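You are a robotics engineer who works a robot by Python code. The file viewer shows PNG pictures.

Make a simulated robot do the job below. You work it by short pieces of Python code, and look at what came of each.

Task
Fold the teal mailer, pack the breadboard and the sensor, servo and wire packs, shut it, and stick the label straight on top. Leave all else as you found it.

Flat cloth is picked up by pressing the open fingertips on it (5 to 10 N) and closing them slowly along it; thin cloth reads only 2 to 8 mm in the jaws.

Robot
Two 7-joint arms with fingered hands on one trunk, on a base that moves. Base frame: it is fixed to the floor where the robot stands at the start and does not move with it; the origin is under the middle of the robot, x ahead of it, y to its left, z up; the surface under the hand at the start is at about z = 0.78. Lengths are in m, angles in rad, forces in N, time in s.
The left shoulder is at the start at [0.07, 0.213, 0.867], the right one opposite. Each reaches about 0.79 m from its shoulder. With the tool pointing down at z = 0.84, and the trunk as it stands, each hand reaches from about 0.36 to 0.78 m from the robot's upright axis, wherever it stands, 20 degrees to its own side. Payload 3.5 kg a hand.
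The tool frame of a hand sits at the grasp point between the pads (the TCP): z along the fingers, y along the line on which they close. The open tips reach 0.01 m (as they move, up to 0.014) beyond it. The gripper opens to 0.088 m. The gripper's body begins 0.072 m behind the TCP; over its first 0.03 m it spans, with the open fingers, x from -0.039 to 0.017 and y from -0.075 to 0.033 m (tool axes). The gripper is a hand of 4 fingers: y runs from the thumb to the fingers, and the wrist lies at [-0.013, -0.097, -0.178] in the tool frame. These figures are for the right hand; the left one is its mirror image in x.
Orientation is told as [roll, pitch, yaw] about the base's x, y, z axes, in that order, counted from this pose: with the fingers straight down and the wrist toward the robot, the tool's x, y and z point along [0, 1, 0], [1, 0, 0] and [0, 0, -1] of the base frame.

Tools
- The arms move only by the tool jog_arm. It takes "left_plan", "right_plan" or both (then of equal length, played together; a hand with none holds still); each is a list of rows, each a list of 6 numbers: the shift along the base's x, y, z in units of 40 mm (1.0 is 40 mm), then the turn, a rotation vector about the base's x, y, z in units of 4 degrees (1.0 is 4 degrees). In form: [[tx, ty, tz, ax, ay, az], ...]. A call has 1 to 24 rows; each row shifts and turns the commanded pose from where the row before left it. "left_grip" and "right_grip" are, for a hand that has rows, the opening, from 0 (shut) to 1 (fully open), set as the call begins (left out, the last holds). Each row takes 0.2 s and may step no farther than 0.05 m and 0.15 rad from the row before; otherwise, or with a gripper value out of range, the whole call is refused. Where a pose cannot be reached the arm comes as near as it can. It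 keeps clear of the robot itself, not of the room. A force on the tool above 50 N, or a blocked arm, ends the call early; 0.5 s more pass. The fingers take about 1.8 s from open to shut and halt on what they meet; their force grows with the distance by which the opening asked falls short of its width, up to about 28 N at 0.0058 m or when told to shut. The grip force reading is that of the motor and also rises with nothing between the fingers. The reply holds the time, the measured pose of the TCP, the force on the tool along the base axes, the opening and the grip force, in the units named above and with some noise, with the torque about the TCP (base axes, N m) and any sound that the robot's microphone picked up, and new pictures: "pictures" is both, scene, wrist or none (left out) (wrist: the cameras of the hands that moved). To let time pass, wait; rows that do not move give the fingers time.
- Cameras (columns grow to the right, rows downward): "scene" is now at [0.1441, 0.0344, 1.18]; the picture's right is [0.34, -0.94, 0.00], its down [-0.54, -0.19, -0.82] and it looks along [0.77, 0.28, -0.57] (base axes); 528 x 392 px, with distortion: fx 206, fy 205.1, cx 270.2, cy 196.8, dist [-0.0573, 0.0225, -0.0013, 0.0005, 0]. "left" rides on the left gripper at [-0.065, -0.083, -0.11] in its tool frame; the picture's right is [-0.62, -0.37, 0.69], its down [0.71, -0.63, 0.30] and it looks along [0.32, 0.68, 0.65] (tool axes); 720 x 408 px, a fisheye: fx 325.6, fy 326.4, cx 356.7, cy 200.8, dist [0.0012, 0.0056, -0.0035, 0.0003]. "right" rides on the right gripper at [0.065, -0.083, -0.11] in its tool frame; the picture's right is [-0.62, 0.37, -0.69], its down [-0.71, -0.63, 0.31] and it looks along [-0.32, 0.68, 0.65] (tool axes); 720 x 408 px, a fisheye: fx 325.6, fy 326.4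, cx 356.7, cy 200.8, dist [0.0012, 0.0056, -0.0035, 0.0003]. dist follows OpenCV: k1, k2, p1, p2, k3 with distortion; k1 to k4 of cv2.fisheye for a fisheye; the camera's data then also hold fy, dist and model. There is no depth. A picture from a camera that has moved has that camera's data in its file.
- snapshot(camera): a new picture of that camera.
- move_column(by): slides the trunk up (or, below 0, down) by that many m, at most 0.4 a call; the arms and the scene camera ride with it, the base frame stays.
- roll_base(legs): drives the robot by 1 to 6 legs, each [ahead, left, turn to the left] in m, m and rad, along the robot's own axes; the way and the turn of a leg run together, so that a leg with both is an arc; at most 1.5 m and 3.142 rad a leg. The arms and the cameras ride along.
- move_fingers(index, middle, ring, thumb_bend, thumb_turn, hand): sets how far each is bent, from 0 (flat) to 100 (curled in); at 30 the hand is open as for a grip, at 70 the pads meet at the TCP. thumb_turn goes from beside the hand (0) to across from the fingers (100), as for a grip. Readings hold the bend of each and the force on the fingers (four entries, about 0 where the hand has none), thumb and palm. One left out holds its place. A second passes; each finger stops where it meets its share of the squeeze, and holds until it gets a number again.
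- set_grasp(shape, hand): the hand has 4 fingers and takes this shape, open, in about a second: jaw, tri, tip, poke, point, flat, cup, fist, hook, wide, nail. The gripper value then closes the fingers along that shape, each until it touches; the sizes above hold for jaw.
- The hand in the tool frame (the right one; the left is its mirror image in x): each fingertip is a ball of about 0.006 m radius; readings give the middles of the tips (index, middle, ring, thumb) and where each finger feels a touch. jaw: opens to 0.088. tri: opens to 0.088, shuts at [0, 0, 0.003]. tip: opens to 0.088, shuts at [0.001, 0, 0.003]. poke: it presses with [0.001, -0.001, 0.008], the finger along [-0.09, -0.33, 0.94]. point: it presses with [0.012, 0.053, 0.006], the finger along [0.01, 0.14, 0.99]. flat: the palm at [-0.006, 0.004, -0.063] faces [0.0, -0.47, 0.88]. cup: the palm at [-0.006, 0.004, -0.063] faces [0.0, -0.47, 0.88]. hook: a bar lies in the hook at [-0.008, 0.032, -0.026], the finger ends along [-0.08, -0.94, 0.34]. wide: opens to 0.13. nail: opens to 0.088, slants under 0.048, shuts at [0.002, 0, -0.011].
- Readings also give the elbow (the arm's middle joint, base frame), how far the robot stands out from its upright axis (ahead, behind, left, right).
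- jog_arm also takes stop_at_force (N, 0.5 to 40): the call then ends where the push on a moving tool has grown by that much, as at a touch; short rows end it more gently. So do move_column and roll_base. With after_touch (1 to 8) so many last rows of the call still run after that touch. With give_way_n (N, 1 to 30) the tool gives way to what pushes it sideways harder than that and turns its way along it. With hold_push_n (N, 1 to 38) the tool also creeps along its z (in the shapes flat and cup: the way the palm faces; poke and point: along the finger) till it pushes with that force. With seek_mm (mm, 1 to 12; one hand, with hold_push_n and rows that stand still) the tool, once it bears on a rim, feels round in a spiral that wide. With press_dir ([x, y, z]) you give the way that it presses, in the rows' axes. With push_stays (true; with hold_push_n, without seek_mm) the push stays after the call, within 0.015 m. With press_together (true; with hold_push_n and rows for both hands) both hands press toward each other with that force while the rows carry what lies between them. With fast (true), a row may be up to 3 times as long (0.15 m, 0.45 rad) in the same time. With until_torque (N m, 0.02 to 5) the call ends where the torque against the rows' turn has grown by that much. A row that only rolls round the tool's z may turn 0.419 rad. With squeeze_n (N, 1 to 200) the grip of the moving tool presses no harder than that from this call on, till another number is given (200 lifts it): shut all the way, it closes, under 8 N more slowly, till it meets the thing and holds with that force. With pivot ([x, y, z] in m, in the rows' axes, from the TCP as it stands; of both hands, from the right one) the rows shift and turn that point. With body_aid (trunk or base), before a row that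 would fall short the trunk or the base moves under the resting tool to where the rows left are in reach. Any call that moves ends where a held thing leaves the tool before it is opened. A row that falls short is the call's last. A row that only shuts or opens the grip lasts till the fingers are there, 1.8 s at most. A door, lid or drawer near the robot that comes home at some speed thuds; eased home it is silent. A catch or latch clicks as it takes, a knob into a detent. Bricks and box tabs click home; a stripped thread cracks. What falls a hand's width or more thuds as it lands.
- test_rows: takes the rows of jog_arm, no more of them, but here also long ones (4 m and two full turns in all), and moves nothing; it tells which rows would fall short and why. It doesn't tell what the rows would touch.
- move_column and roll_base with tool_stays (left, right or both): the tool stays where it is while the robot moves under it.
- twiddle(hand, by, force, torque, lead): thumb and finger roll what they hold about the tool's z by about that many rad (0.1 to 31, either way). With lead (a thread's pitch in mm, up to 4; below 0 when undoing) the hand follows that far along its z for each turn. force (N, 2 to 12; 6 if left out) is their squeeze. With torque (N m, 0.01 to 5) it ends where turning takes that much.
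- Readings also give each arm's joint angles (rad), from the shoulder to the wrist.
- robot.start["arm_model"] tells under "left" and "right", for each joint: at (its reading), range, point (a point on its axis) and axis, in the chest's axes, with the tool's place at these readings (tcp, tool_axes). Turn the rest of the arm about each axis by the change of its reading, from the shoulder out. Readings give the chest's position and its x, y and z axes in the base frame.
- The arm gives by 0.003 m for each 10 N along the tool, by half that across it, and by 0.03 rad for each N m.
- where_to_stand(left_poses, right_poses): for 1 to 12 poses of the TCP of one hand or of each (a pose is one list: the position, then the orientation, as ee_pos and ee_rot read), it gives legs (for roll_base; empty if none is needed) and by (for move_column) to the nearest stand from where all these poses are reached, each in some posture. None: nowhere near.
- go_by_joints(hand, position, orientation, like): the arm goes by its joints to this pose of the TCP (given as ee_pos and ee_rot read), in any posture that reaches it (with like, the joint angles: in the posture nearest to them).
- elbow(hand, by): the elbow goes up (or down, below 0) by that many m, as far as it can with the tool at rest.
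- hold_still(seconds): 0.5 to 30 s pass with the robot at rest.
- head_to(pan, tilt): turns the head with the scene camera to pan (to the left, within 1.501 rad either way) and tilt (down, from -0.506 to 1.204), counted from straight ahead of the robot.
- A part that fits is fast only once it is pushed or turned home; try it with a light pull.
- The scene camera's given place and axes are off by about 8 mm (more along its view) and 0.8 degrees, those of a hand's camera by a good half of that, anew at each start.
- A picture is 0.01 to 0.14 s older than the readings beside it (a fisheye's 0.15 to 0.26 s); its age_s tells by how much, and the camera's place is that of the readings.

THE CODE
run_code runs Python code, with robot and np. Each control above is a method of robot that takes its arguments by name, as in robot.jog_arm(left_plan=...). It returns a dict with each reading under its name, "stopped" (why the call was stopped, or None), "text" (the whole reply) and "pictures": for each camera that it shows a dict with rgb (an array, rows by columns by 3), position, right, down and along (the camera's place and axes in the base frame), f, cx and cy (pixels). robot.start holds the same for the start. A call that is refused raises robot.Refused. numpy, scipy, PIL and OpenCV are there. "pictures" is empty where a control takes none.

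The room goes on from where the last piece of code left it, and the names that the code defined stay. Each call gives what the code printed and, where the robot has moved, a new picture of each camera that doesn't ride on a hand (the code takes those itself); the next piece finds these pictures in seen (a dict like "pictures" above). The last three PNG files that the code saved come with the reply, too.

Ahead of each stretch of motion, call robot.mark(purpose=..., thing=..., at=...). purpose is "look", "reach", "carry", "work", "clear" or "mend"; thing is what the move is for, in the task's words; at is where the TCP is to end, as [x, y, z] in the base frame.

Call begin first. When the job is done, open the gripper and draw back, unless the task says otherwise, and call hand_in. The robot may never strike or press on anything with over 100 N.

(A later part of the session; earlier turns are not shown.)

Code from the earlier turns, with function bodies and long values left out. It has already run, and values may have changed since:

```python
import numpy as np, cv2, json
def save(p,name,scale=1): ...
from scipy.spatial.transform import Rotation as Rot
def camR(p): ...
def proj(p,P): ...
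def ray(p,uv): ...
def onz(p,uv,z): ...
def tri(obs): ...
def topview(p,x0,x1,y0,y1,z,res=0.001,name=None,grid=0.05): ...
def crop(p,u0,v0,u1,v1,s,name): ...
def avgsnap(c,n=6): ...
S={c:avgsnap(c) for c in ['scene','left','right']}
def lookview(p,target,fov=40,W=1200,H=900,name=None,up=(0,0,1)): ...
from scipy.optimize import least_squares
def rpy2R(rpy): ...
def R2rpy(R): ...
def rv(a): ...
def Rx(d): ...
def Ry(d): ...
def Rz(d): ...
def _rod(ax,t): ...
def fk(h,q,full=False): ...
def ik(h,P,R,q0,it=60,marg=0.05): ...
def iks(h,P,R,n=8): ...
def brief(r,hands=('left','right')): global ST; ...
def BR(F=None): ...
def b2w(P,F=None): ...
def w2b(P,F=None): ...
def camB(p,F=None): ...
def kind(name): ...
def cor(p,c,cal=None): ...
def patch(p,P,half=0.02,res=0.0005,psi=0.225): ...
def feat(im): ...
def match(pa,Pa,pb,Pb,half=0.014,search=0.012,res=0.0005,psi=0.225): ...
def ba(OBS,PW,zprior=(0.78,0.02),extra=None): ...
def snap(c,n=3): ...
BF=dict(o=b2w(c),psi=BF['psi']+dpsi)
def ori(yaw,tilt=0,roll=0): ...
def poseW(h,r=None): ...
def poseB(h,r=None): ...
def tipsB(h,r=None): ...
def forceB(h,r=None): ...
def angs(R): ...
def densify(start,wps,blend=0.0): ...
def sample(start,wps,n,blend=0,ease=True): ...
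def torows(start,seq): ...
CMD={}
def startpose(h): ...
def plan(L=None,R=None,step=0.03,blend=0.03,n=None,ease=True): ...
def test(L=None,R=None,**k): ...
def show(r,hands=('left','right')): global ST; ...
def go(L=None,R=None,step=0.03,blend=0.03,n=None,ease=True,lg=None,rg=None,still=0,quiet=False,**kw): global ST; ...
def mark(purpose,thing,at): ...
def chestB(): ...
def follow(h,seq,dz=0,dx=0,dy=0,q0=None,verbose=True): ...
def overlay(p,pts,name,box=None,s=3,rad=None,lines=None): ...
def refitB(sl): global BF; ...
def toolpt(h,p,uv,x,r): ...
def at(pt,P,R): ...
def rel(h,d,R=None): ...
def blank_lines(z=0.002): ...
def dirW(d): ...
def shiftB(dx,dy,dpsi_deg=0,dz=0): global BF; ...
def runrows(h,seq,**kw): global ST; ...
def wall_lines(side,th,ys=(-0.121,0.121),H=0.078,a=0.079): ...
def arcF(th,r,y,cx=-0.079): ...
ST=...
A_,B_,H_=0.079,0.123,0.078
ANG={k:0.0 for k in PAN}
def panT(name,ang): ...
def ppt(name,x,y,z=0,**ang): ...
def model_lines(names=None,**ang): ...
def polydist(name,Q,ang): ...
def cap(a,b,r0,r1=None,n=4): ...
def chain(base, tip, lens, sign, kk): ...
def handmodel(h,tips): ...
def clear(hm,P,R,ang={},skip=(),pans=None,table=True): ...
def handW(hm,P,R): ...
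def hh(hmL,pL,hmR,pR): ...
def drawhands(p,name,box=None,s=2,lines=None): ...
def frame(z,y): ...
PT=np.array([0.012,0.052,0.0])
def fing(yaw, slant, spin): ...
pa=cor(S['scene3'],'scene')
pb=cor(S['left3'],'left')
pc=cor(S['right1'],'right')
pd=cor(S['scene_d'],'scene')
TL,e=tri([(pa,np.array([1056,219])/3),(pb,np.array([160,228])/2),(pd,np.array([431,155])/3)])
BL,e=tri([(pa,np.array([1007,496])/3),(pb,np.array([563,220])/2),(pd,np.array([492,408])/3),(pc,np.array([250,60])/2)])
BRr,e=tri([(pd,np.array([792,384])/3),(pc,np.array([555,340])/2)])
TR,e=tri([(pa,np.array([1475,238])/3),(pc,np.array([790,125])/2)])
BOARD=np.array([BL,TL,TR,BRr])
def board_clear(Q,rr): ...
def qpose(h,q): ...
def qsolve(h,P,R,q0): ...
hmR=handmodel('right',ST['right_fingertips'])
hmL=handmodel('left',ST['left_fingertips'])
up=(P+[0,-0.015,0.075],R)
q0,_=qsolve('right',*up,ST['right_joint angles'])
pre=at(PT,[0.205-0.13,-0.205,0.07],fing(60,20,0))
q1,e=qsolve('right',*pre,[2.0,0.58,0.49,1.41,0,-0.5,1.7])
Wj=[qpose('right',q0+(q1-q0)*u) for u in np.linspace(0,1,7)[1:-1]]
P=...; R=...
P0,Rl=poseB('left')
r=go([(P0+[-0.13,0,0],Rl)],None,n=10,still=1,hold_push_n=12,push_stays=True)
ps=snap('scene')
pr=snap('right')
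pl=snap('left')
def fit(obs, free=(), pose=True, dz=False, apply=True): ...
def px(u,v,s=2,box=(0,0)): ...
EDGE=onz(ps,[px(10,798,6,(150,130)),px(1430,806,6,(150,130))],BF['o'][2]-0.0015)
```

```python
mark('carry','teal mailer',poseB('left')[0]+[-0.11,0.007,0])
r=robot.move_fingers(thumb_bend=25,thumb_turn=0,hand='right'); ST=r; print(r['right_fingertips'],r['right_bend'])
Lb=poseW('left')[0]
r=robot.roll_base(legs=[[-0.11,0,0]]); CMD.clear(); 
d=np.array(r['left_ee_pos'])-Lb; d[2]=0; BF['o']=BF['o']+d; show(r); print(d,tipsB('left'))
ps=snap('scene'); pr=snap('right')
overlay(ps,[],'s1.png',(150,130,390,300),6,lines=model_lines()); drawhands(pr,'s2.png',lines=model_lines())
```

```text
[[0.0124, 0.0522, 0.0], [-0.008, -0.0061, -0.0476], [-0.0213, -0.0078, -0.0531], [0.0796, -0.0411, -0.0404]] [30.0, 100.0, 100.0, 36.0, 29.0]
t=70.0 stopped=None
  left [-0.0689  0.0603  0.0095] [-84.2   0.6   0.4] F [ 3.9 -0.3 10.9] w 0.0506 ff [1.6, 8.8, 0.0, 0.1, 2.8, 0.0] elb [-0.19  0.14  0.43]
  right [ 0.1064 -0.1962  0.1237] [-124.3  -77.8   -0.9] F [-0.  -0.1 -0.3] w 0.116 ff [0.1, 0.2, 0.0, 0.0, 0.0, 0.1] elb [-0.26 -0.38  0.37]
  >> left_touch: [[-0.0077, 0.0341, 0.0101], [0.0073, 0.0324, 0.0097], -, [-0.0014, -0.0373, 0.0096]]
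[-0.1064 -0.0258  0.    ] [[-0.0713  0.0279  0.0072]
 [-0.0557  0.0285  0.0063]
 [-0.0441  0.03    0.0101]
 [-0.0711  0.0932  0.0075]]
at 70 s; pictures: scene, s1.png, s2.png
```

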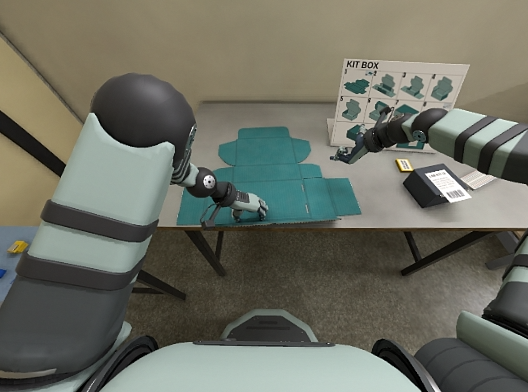

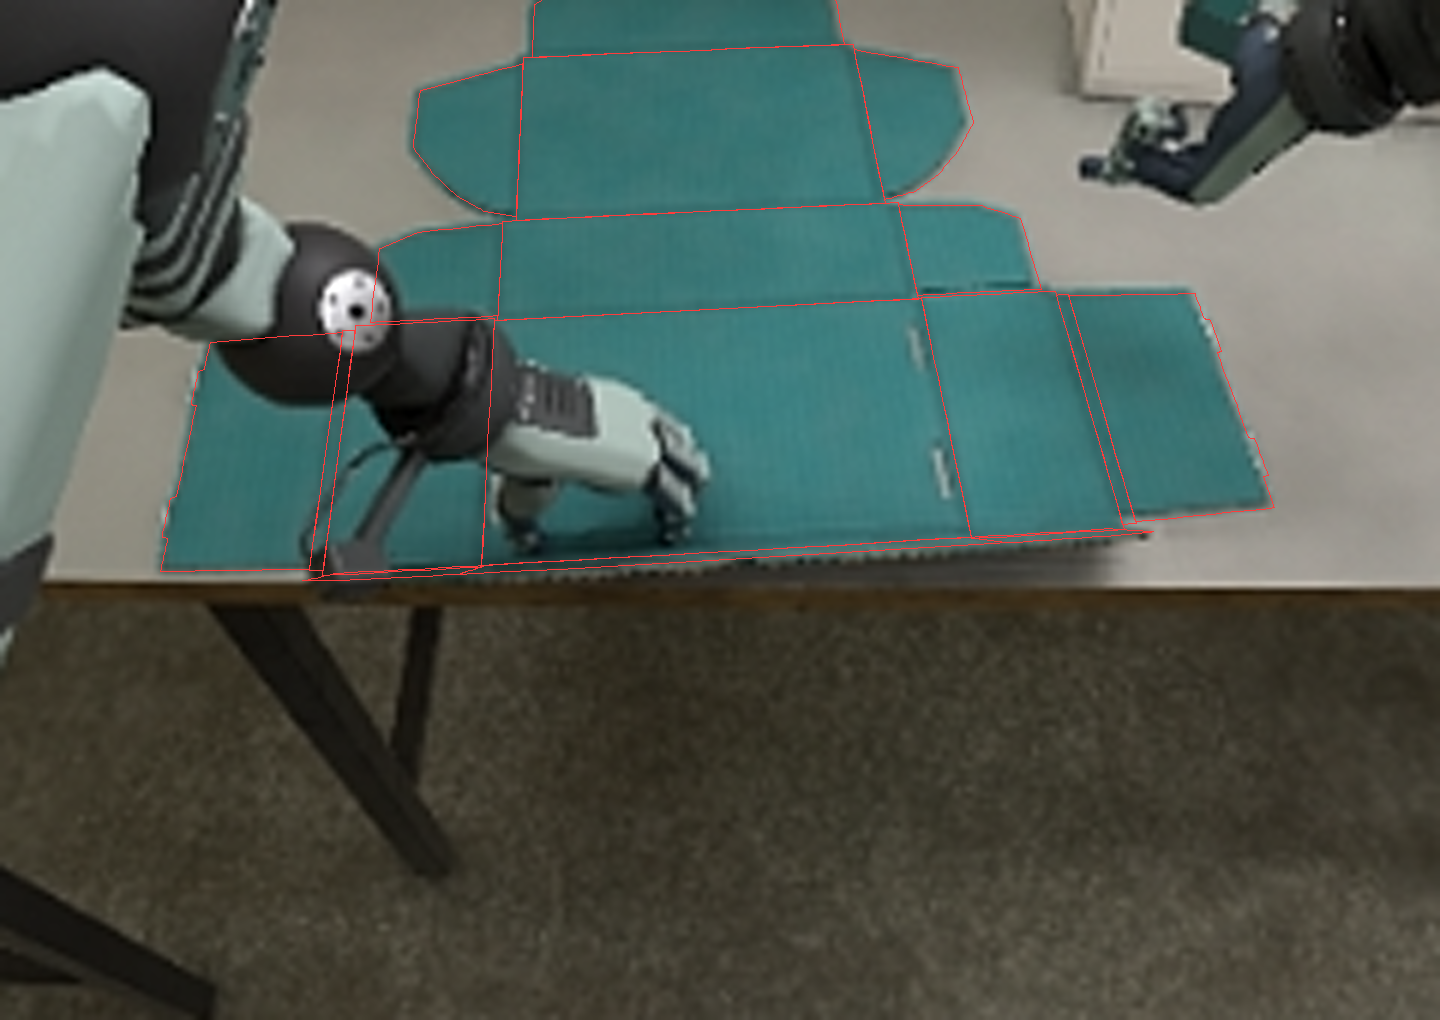

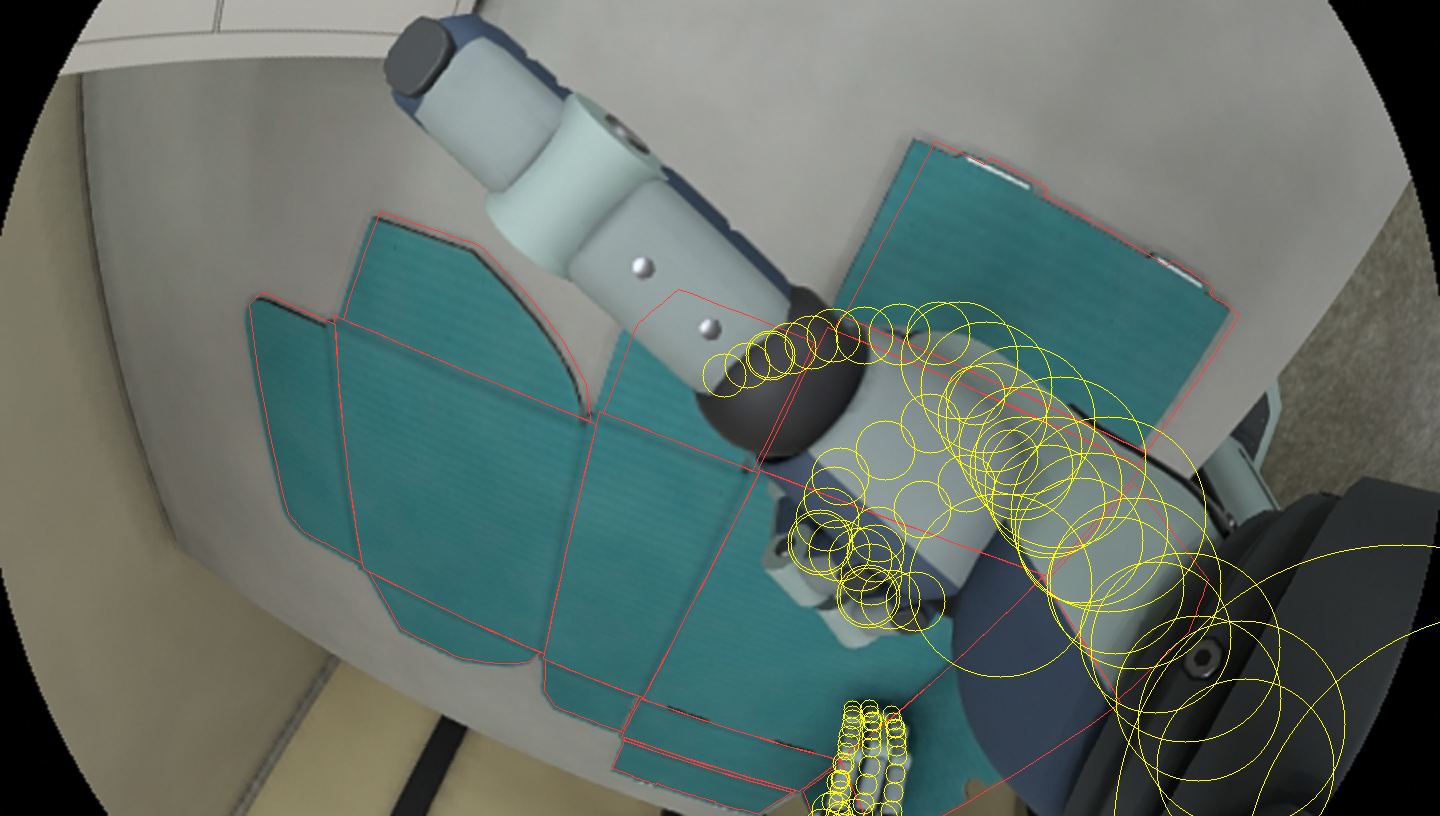

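```python
fit([(pr,'inR',.073,-.284,px(916,140)),(pr,'inR',-.073,-.284,px(1230,312)),(pr,'wingR',.281,-.181,px(377,219)),(pr,'wingR',.226,-.181,px(474,252)),(ps,'inL',-.073,.284,px(162,571,6,(150,130)))])
print(w2b(EDGE))
P0,Rl=poseB('left'); e=w2b(EDGE); nrm=np.cross(e[0]-e[1],[0,0,1]); nrm/=np.linalg.norm(nrm); a=np.degrees(np.arctan2(nrm[1],nrm[0])); print(nrm,a,P0,angs(Rl))
yl=angs(Rl)[0]; Rl2=Rz(a+(-88.0-yl))@Rl
dist=(P0-e[0])@nrm; P1=P0+nrm*(-0.031-dist); print(dist,P1)
test([(P1,Rl2)],None)
mark('work','teal mailer, tipped over the table edge',P1)
r=go([(P1,Rl2)],None,n=10,still=2); print(tipsB('left'))
ps=snap('scene'); pr=snap('right')
shiftB(*(P1-Rz(a)@P0)[:2],a)
overlay(ps,[],'s1.png',(150,130,390,300),6,lines=model_lines()); overlay(pr,[],'s2.png',s=2,lines=model_lines())
```

```text
shift [0.0015 0.0017] turn 0.69 dz 0.0000 {} res [ 1.3  0.8  0.5 -0.6 -1.9 -0.2 -1.   0.3 -0.7  0.6]
[[-0.0734  0.3224 -0.0015]
 [-0.1266 -0.3151 -0.0015]]
[ 0.9965 -0.0833  0.    ] -4.776605564536619 [-0.0697  0.0594  0.0095] [-84.9   0.6   0.4]
0.02557024088035558 [-0.1261  0.0641  0.0095]
2 rows: every row is in reach
left fingertips at the last pose, as now bent (base frame): [[0.375, 0.61, 0.79], [0.39, 0.614, 0.79], [0.403, 0.617, 0.793], [0.364, 0.675, 0.79]]
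t=72.7 stopped=None
  left [-0.1258  0.0657  0.008 ] [-92.7   0.5   0.5] F [0.8 0.7 2. ] w 0.0528 ff [1.1, 0.2, 0.0, 0.0, 1.3, 0.0] elb [-0.19  0.19  0.45]
  >> left_touch: [[-0.0085, 0.0341, 0.0101], -, -, [-0.0024, -0.0372, 0.0102]]
  >> left joints allow a turn about the tool's z of: [1.222, -0.698]
[[-0.1329  0.0339  0.0056]
 [-0.1187  0.0327  0.0053]
 [-0.1057  0.032   0.0086]
 [-0.124   0.0985  0.0052]]
at 73 s; pictures: scene, s1.png, s2.png
```

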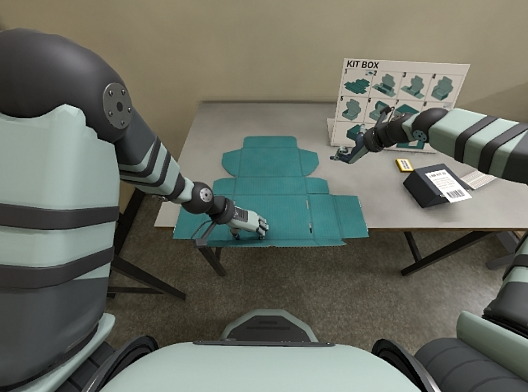

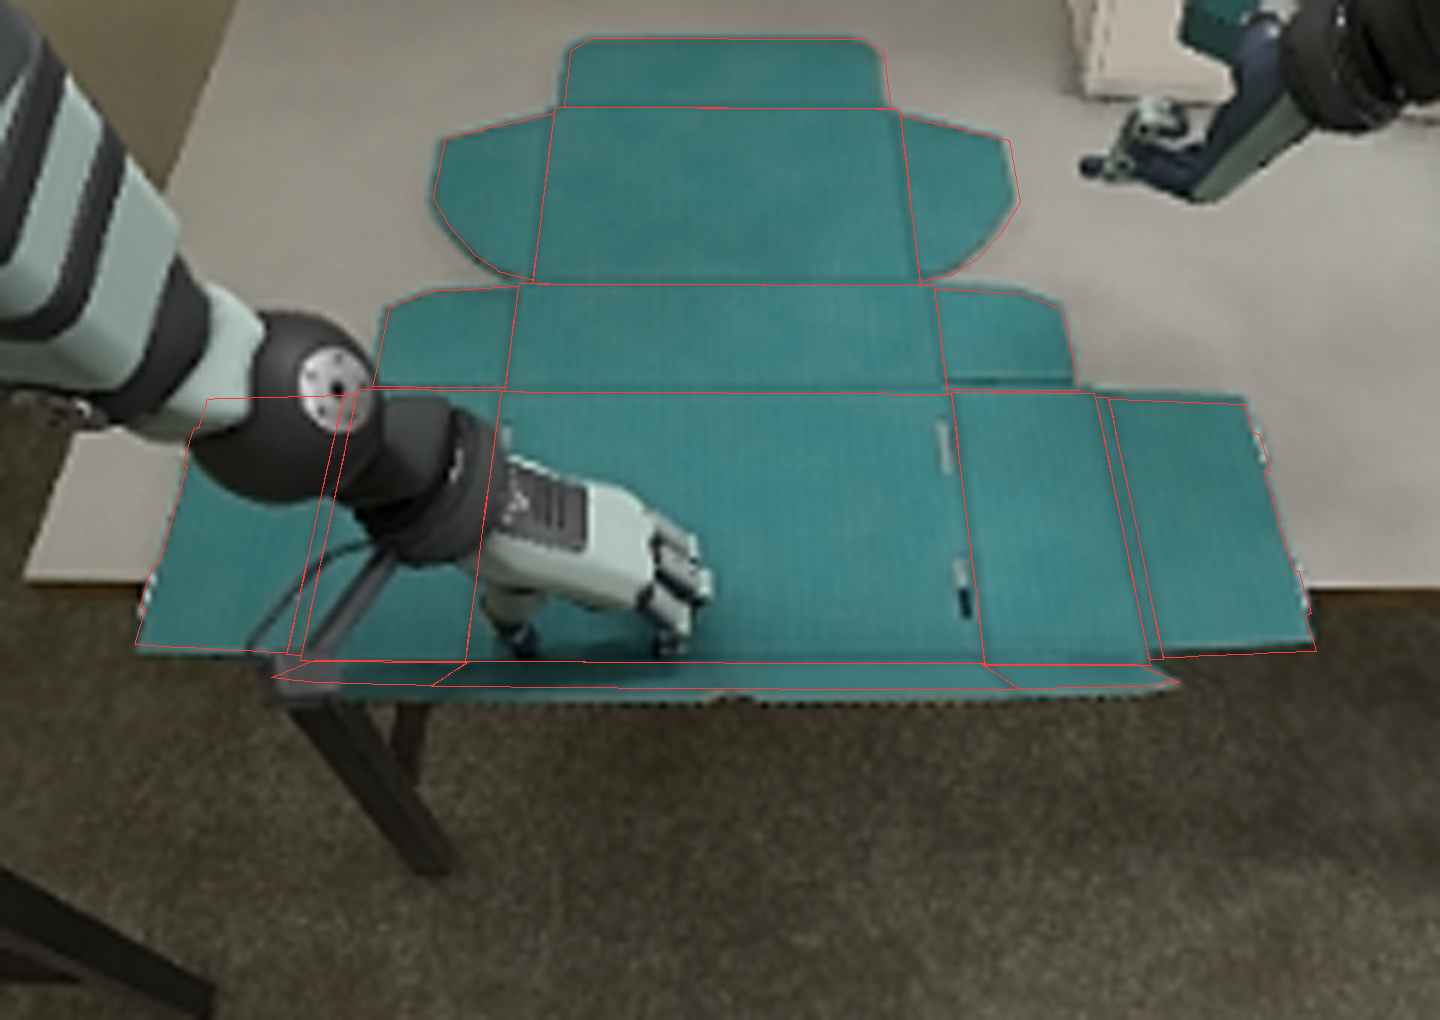

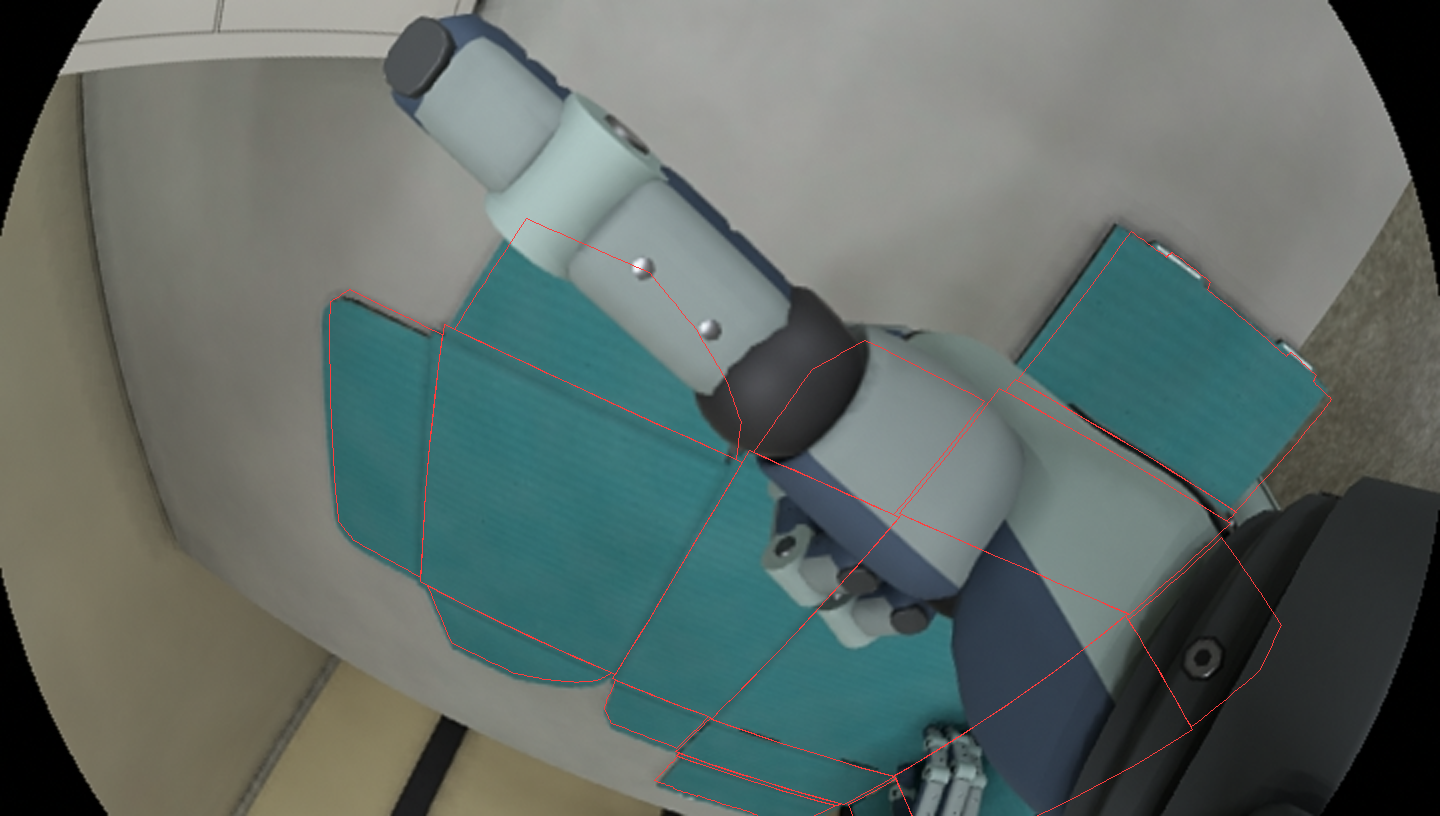

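```python
_hm0=handmodel
def handmodel(h,tips):
    hm=_hm0(h,tips); m=1 if h=='right' else -1; T=np.array(tips[3])
    if T[0]*m>0.03:
        b=np.array([0.005*m,-0.026,-0.082]); hm['thumb']=np.array(cap(b,b+(T-b)*0.75,0.014,0.009,7)); hm['thumbtip']=np.array(cap(b+(T-b)*0.75,T,0.008,0.007,3))
    return hm
shiftB(0.002,0.002,0.3)
PT=np.array(ST['right_fingertips'][0]); hmR=handmodel('right',ST['right_fingertips'])
Rw_=fing(72,15,0); tgt=at(PT,[0.232,-0.205,0.010],Rw_)
print(clear(hmR,*tgt)[:4],board_clear(*handW(hmR,*tgt)),tipsB('right')[0],w2b(EDGE))
test(None,[tgt,at(PT,[0.25,-0.145,0.007],Rw_)])
mark('reach','lid of the mailer',tgt[0])
r=go([rel('left',[0,0,-0.0052])],[tgt],n=8,still=2); print(tipsB('left')[:,2],tipsB('right')[0])
ps=snap('scene'); pr=snap('right'); pl=snap('left')
overlay(ps,[],'s1.png',(150,130,390,300),6,lines=model_lines()); overlay(pr,[],'s2.png',s=2,lines=model_lines()); save(pl,'s3.png',2)
```

```text
[(3.1, 'idx', 'table'), (3.6, 'idxtip', 'table'), (19.3, 'idxtip', 'wingR'), (26.6, 'mid', 'table')] 70 [ 0.1826 -0.2026  0.0727] [[-0.039   0.3194 -0.0015]
 [-0.0424 -0.3204 -0.0015]]
5 rows: every row is in reach
right fingertips at the last pose, as now bent (base frame): [[0.73, 0.519, 0.789], [0.707, 0.48, 0.853], [0.694, 0.476, 0.855], [0.804, 0.453, 0.876]]
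t=74.9 stopped=None
  left [-0.0724  0.057   0.0071] [-88.2   0.9   0.5] F [-0.7  0.5  5.6] w 0.0517 ff [0.0, 6.1, 0.0, 0.0, 0.0, 0.1] elb [-0.14  0.18  0.45]
  right [ 0.2212 -0.1965  0.0595] [-107.4  -83.     0.6] F [ 0.7  0.2 -0.3] w 0.1163 ff [0.1, 0.0, 0.0, 0.0, 0.0, 0.0] elb [-0.12 -0.34  0.29]
  >> left_touch: [-, [0.0125, 0.0319, 0.009], -, -]
  >> left joints allow a turn about the tool's z of: [1.222, -0.698]
  >> right joints allow a turn about the tool's z of: [0.175, -1.92]
[0.0049 0.005  0.0079 0.004 ] [ 0.2311 -0.2064  0.0077]
at 75 s; pictures: scene, s1.png, s2.png, s3.png
```

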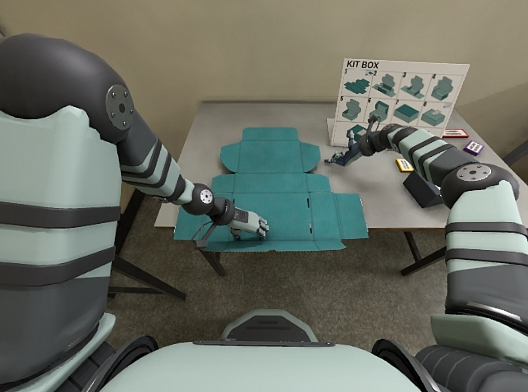

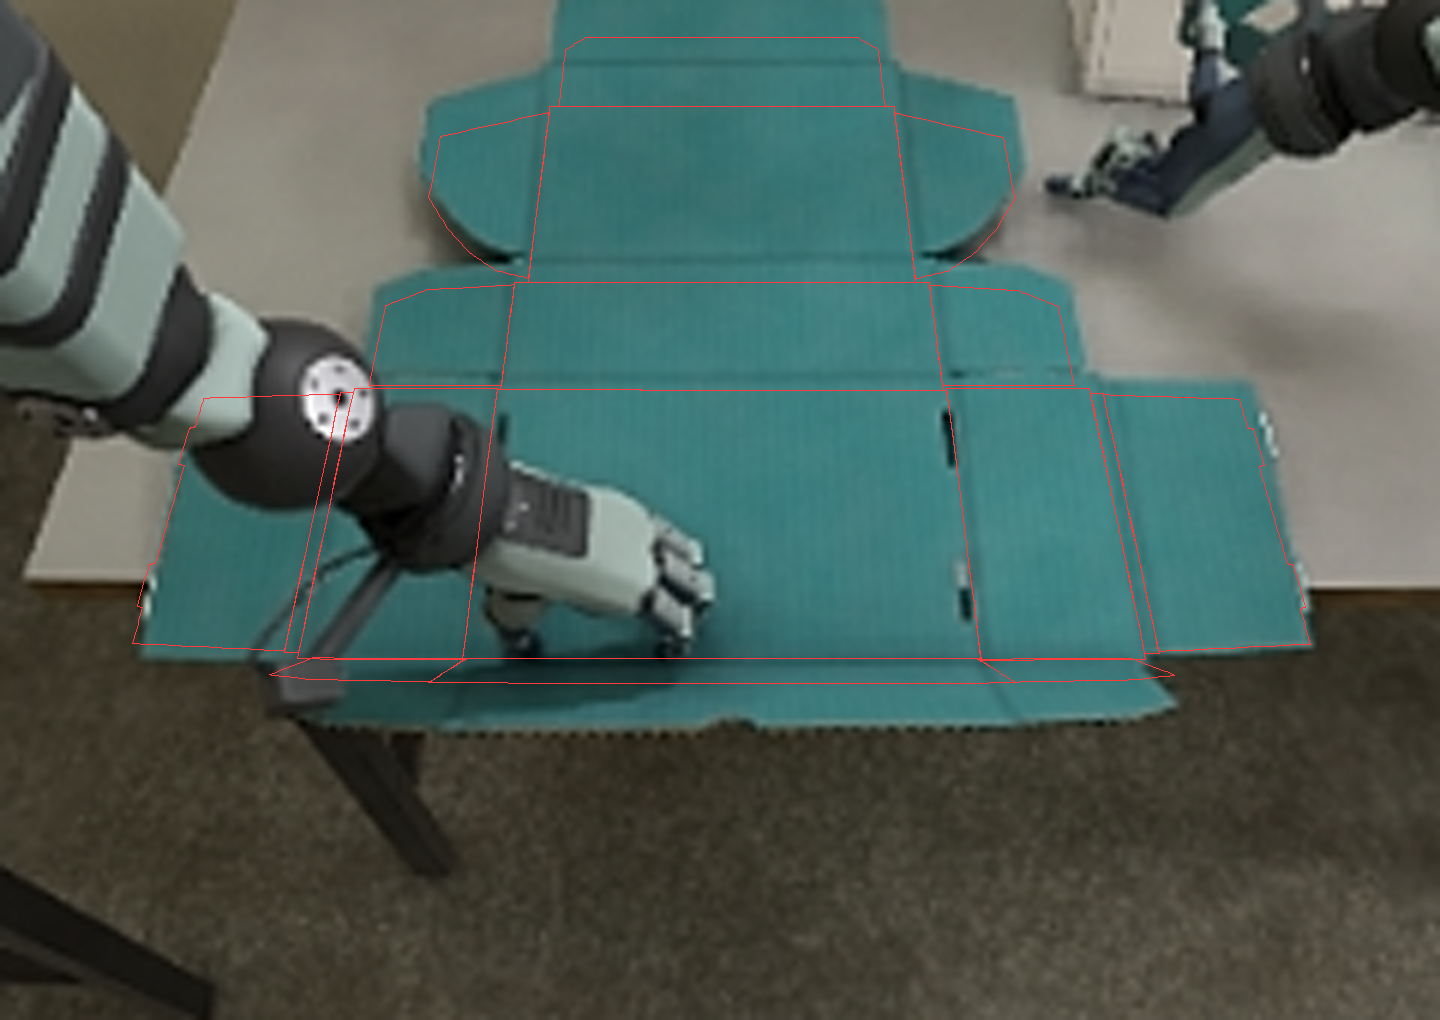

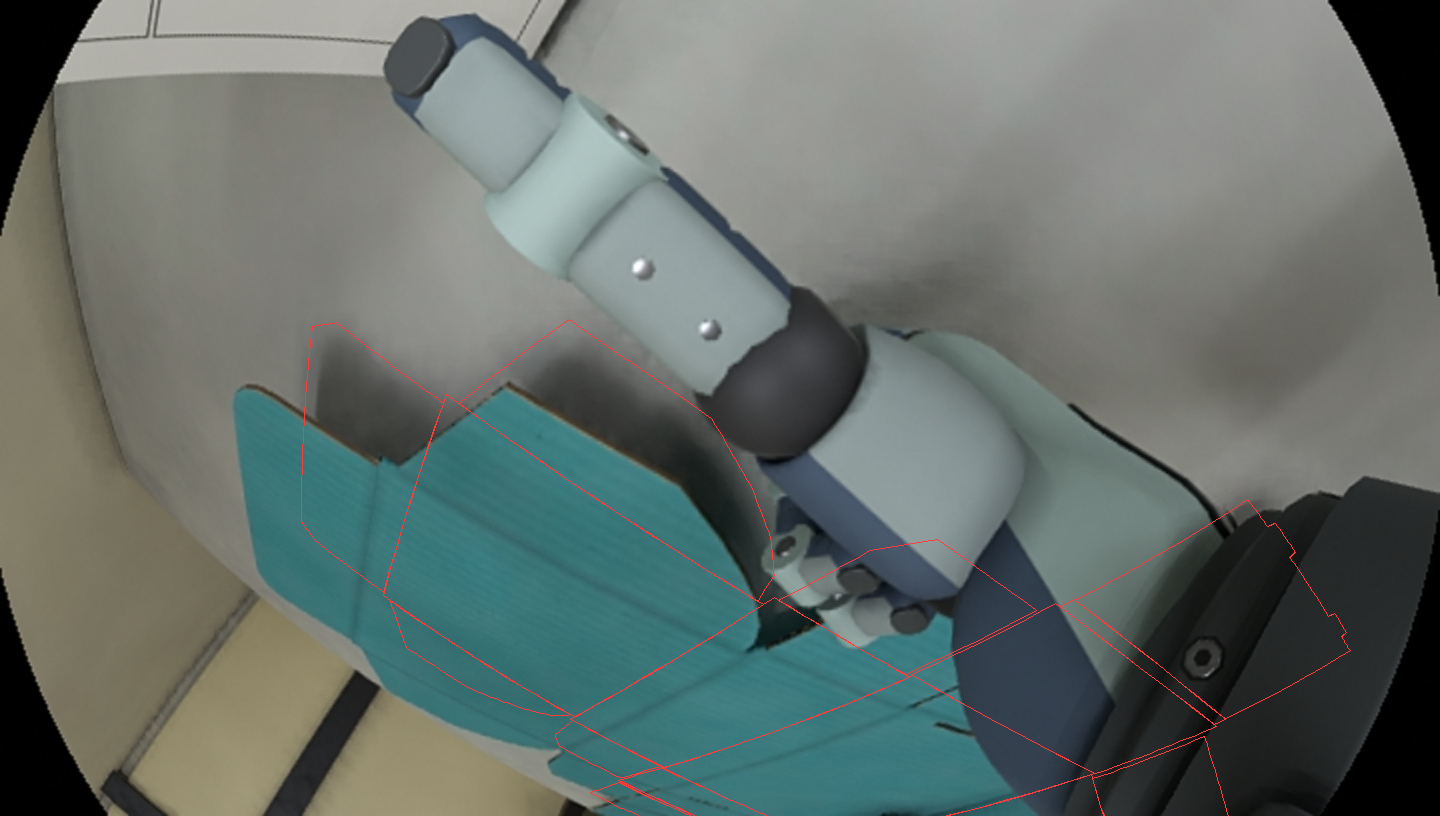

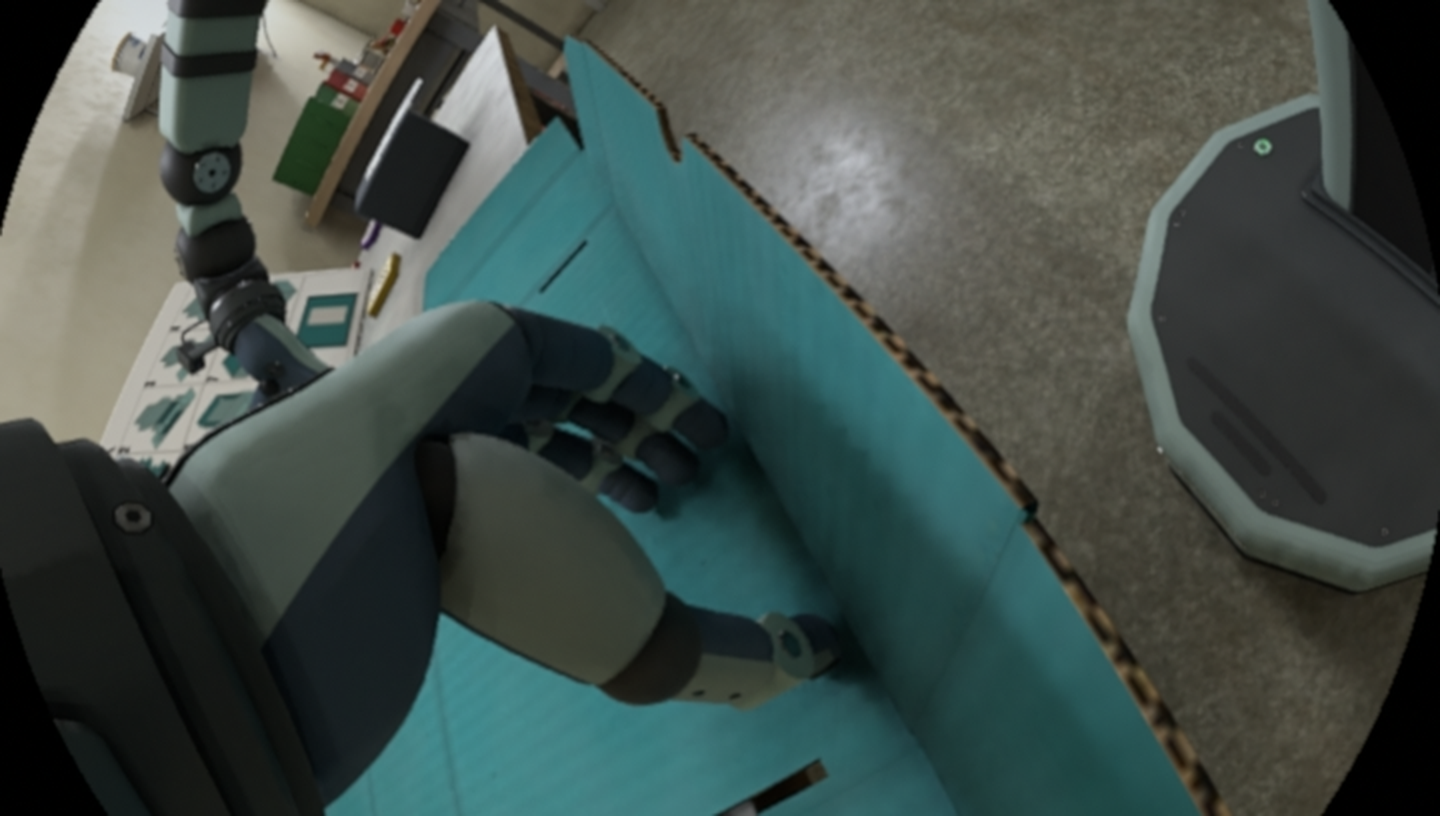

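```python
for a,b in [((681,487),(1025,168)),((508,387),(1015,98))]:
    X,e=tri([(pr,px(*a)),(ps,px(*b,6,(150,130)))]); print(w2b(X),e)
def lidpt(th,r,y,off=0.0075):
    t=np.radians(th); return np.array([A_+r*np.cos(t)+off*np.sin(t),y,r*np.sin(t)-off*np.cos(t)])
K=[(5,0.160,-0.150,72,15,0),(20,0.16,-0.143,75,8,10),(40,0.155,-0.138,78,5,30),(60,0.15,-0.135,80,5,50),(80,0.14,-0.132,80,5,70),(100,0.125,-0.125,80,8,85),(120,0.105,-0.112,80,18,95),(140,0.085,-0.10,80,30,105),(160,0.072,-0.09,80,42,112),(174,0.068,-0.09,80,50,115)]
SW=[at(PT,lidpt(th,r_,y),fing(yw,sl,sp)) for th,r_,y,yw,sl,sp in K]
for k,(P,R) in zip(K,SW):
    th=k[0]; ang=dict(back=th,wingR=10,lid=min(0,160-th)*1.3); print(th,P,clear(hmR,P,R,ang,skip=('idxtip',))[:3],board_clear(*handW(hmR,P,R)))
o=follow('right',SW,verbose=False)
for q,e,pts in o: print(q.round(2),round(e,4),pts[3].round(2),pts[4].round(2))
test(None,SW)
```

```text
[ 0.224  -0.1803  0.0294] [array([ 3. , -0.8]), array([-0.3, -0.4])]
[ 0.2799 -0.1812  0.0358] [array([ 3.4, -0.8]), array([-0.2, -0.5])]
5 [ 0.2292 -0.1401  0.0583] [(-0.5, 'idx', 'table'), (6.1, 'idx', 'wingR'), (10.8, 'mid', 'wingR')] 66
20 [ 0.2113 -0.1379  0.097 ] [(3.8, 'idx', 'wingR'), (7.6, 'mid', 'wingR'), (17.4, 'ring', 'wingR')] 105
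40 [ 0.166  -0.1342  0.1329] [(3.0, 'idx', 'wingR'), (6.7, 'mid', 'wingR'), (15.9, 'palm', 'wingR')] 163
60 [ 0.1128 -0.1318  0.1504] [(2.8, 'idx', 'wingR'), (6.6, 'mid', 'wingR'), (13.7, 'palm', 'wingR')] 210
80 [ 0.0575 -0.1294  0.1432] [(2.7, 'idx', 'wingR'), (7.8, 'mid', 'wingR'), (12.3, 'palm', 'wingR')] 256
100 [ 0.0115 -0.124   0.1176] [(2.3, 'idx', 'wingR'), (8.3, 'mid', 'wingR'), (8.3, 'palm', 'wingR')] 292
120 [-0.0188 -0.1152  0.0809] [(-3.4, 'palm', 'wingR'), (3.6, 'mid', 'wingR'), (3.8, 'idx', 'wingR')] 314
140 [-0.0306 -0.1106  0.0421] [(-11.5, 'thumb', 'wingR'), (-6.5, 'mid', 'wingR'), (-5.6, 'palm', 'wingR')] 319
160 [-0.0332 -0.1081  0.0136] [(-7.4, 'mid', 'wingR'), (-6.8, 'midtip', 'wingR'), (-5.5, 'ringtip', 'wingR')] 319
174 [-0.034  -0.1123 -0.0011] [(-6.7, 'ring', 'wingR'), (-6.2, 'ringtip', 'wingR'), (-4.2, 'mid', 'wingR')] 318
[ 1.67  0.44  0.86  0.8   0.16 -0.93  1.42] 0.0001 [-0.11 -0.32  0.28] [ 0.1  -0.3   0.21]
[ 1.74  0.6   0.89  1.04  0.06 -0.81  1.29] 0.0 [-0.13 -0.36  0.3 ] [ 0.08 -0.32  0.22]
[ 1.9   0.79  0.81  1.44 -0.05 -0.53  1.  ] 0.0 [-0.17 -0.4   0.33] [ 0.02 -0.34  0.23]
[ 2.02  0.96  0.71  1.76 -0.15 -0.3   0.64] 0.0 [-0.21 -0.44  0.33] [-0.03 -0.35  0.23]
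[ 2.    1.11  0.62  2.   -0.33 -0.12  0.19] 0.0 [-0.24 -0.46  0.31] [-0.09 -0.35  0.19]
[ 1.92  1.18  0.55  2.13 -0.49 -0.06 -0.24] 0.0 [-0.26 -0.47  0.29] [-0.14 -0.35  0.15]
[ 1.89  1.19  0.48  2.21 -0.5   0.02 -0.57] 0.0001 [-0.26 -0.48  0.29] [-0.16 -0.34  0.14]
[ 1.88  1.13  0.45  2.22 -0.47  0.09 -0.83] 0.0001 [-0.25 -0.47  0.29] [-0.17 -0.33  0.13]
[ 1.91  1.05  0.43  2.22 -0.37  0.19 -0.95] 0.0001 [-0.23 -0.46  0.3 ] [-0.15 -0.32  0.14]
[ 1.96  0.99  0.42  2.23 -0.28  0.26 -0.98] 0.0 [-0.22 -0.45  0.31] [-0.15 -0.31  0.15]
27 rows: every row is in reach
right fingertips at the last pose, as now bent (base frame): [[0.487, 0.517, 0.797], [0.453, 0.449, 0.814], [0.458, 0.436, 0.81], [0.392, 0.493, 0.885]]
at 75 s; pictures: scene
```

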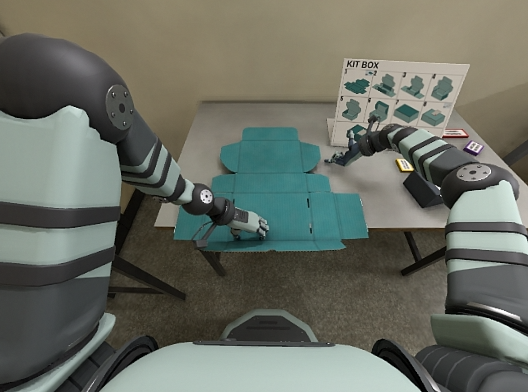

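```python
tgt=at(PT,[0.24,-0.147,0.009],fing(72,14,0))
mark('reach','lid of the mailer',tgt[0])
r=go(None,[tgt],step=0.015); print(tipsB('right')[0])
P0,Rl=poseB('left')
mark('reach','floor of the mailer, held down',[0.0,0.035,0.009])
r=go([(P0+[0,0,0.008],Rl)],None,n=4)
r=go([([-0.045,0.05,0.028],ori(-78)),([0.0,0.035,0.024],ori(-60)),([0.0,0.035,0.011],ori(-60))],None,step=0.02,blend=0.015,lg=1.0)
mark('work','floor of the mailer, held down',[0.0,0.035,0.008])
r=go([rel('left',[0,0,0])],None,n=1,still=4,hold_push_n=16,push_stays=True); print(tipsB('left'),tipsB('right')[0],r['right_finger forces'])
ps=snap('scene'); pr=snap('right'); pl=snap('left')
overlay(ps,[],'s1.png',(150,130,390,300),6,lines=model_lines(back=6)); overlay(pr,[],'s2.png',s=2,lines=model_lines(back=6)); overlay(pl,[],'s3.png',s=2,lines=model_lines(back=6))
```

```text
t=76.1 stopped=None
  right [ 0.2289 -0.1374  0.0603] [-106.6  -84.1    1.4] F [ 0.7 -0.4  0.6] w 0.1163 ff [0.1, 0.1, 0.0, 0.0, 0.0, 0.0] elb [-0.11 -0.32  0.28]
  >> left_touch: [-, [0.0126, 0.0319, 0.011], -, -]
  >> right joints allow a turn about the tool's z of: [0.175, -1.92]
[ 0.2391 -0.1463  0.0084]
t=77.2 stopped=None
  left [-0.0709  0.0586  0.0147] [-88.1   0.6   0.4] F [ 0.5 -0.2 -0.1] w 0.0525 ff [0.0, 0.0, 0.0, 0.0, 0.1, 0.0] elb [-0.15  0.18  0.46]
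  >> right_touch: [[0.0116, 0.0419, -0.0233], -, -, -]
  >> left joints allow a turn about the tool's z of: [1.222, -0.698]
t=79.4 stopped=None
  left [0.0011 0.0352 0.0125] [-59.7   0.1   0.2] F [0.2 0.6 1.2] w 0.0879 ff [0.0, 1.7, 0.0, 0.0, 0.1, 0.0] elb [-0.15  0.17  0.45]
  >> left_touch: [-, [0.0113, 0.0529, 0.0102], -, -]
  >> right_touch: [[0.0111, 0.044, -0.0243], -, -, -]
  >> left joints allow a turn about the tool's z of: [2.793, -0.349]
t=80.9 stopped=None
  left [-0.0004  0.0347  0.0083] [-59.6   1.4   0.6] F [-1.3  4.  16.4] w 0.083 ff [0.1, 14.7, 0.0, 0.0, 1.1, 0.1] elb [-0.15  0.18  0.45]
  >> left_touch: [-, [0.007, 0.0522, 0.0088], -, [-0.0003, -0.0514, 0.0067]]
  >> right_touch: [[0.0111, 0.0423, -0.0238], -, -, -]
  >> left joints allow a turn about the tool's z of: [2.793, -0.349]
[[ 0.0197 -0.0098  0.0071]
 [ 0.0327 -0.0026  0.0061]
 [ 0.0452  0.0039  0.0102]
 [-0.0263  0.0787  0.0068]] [ 0.2384 -0.1472  0.0084] [1.3, 0.1, 0.0, 0.0, 0.0, 0.0]
at 81 s; pictures: scene, s1.png, s2.png, s3.png
```

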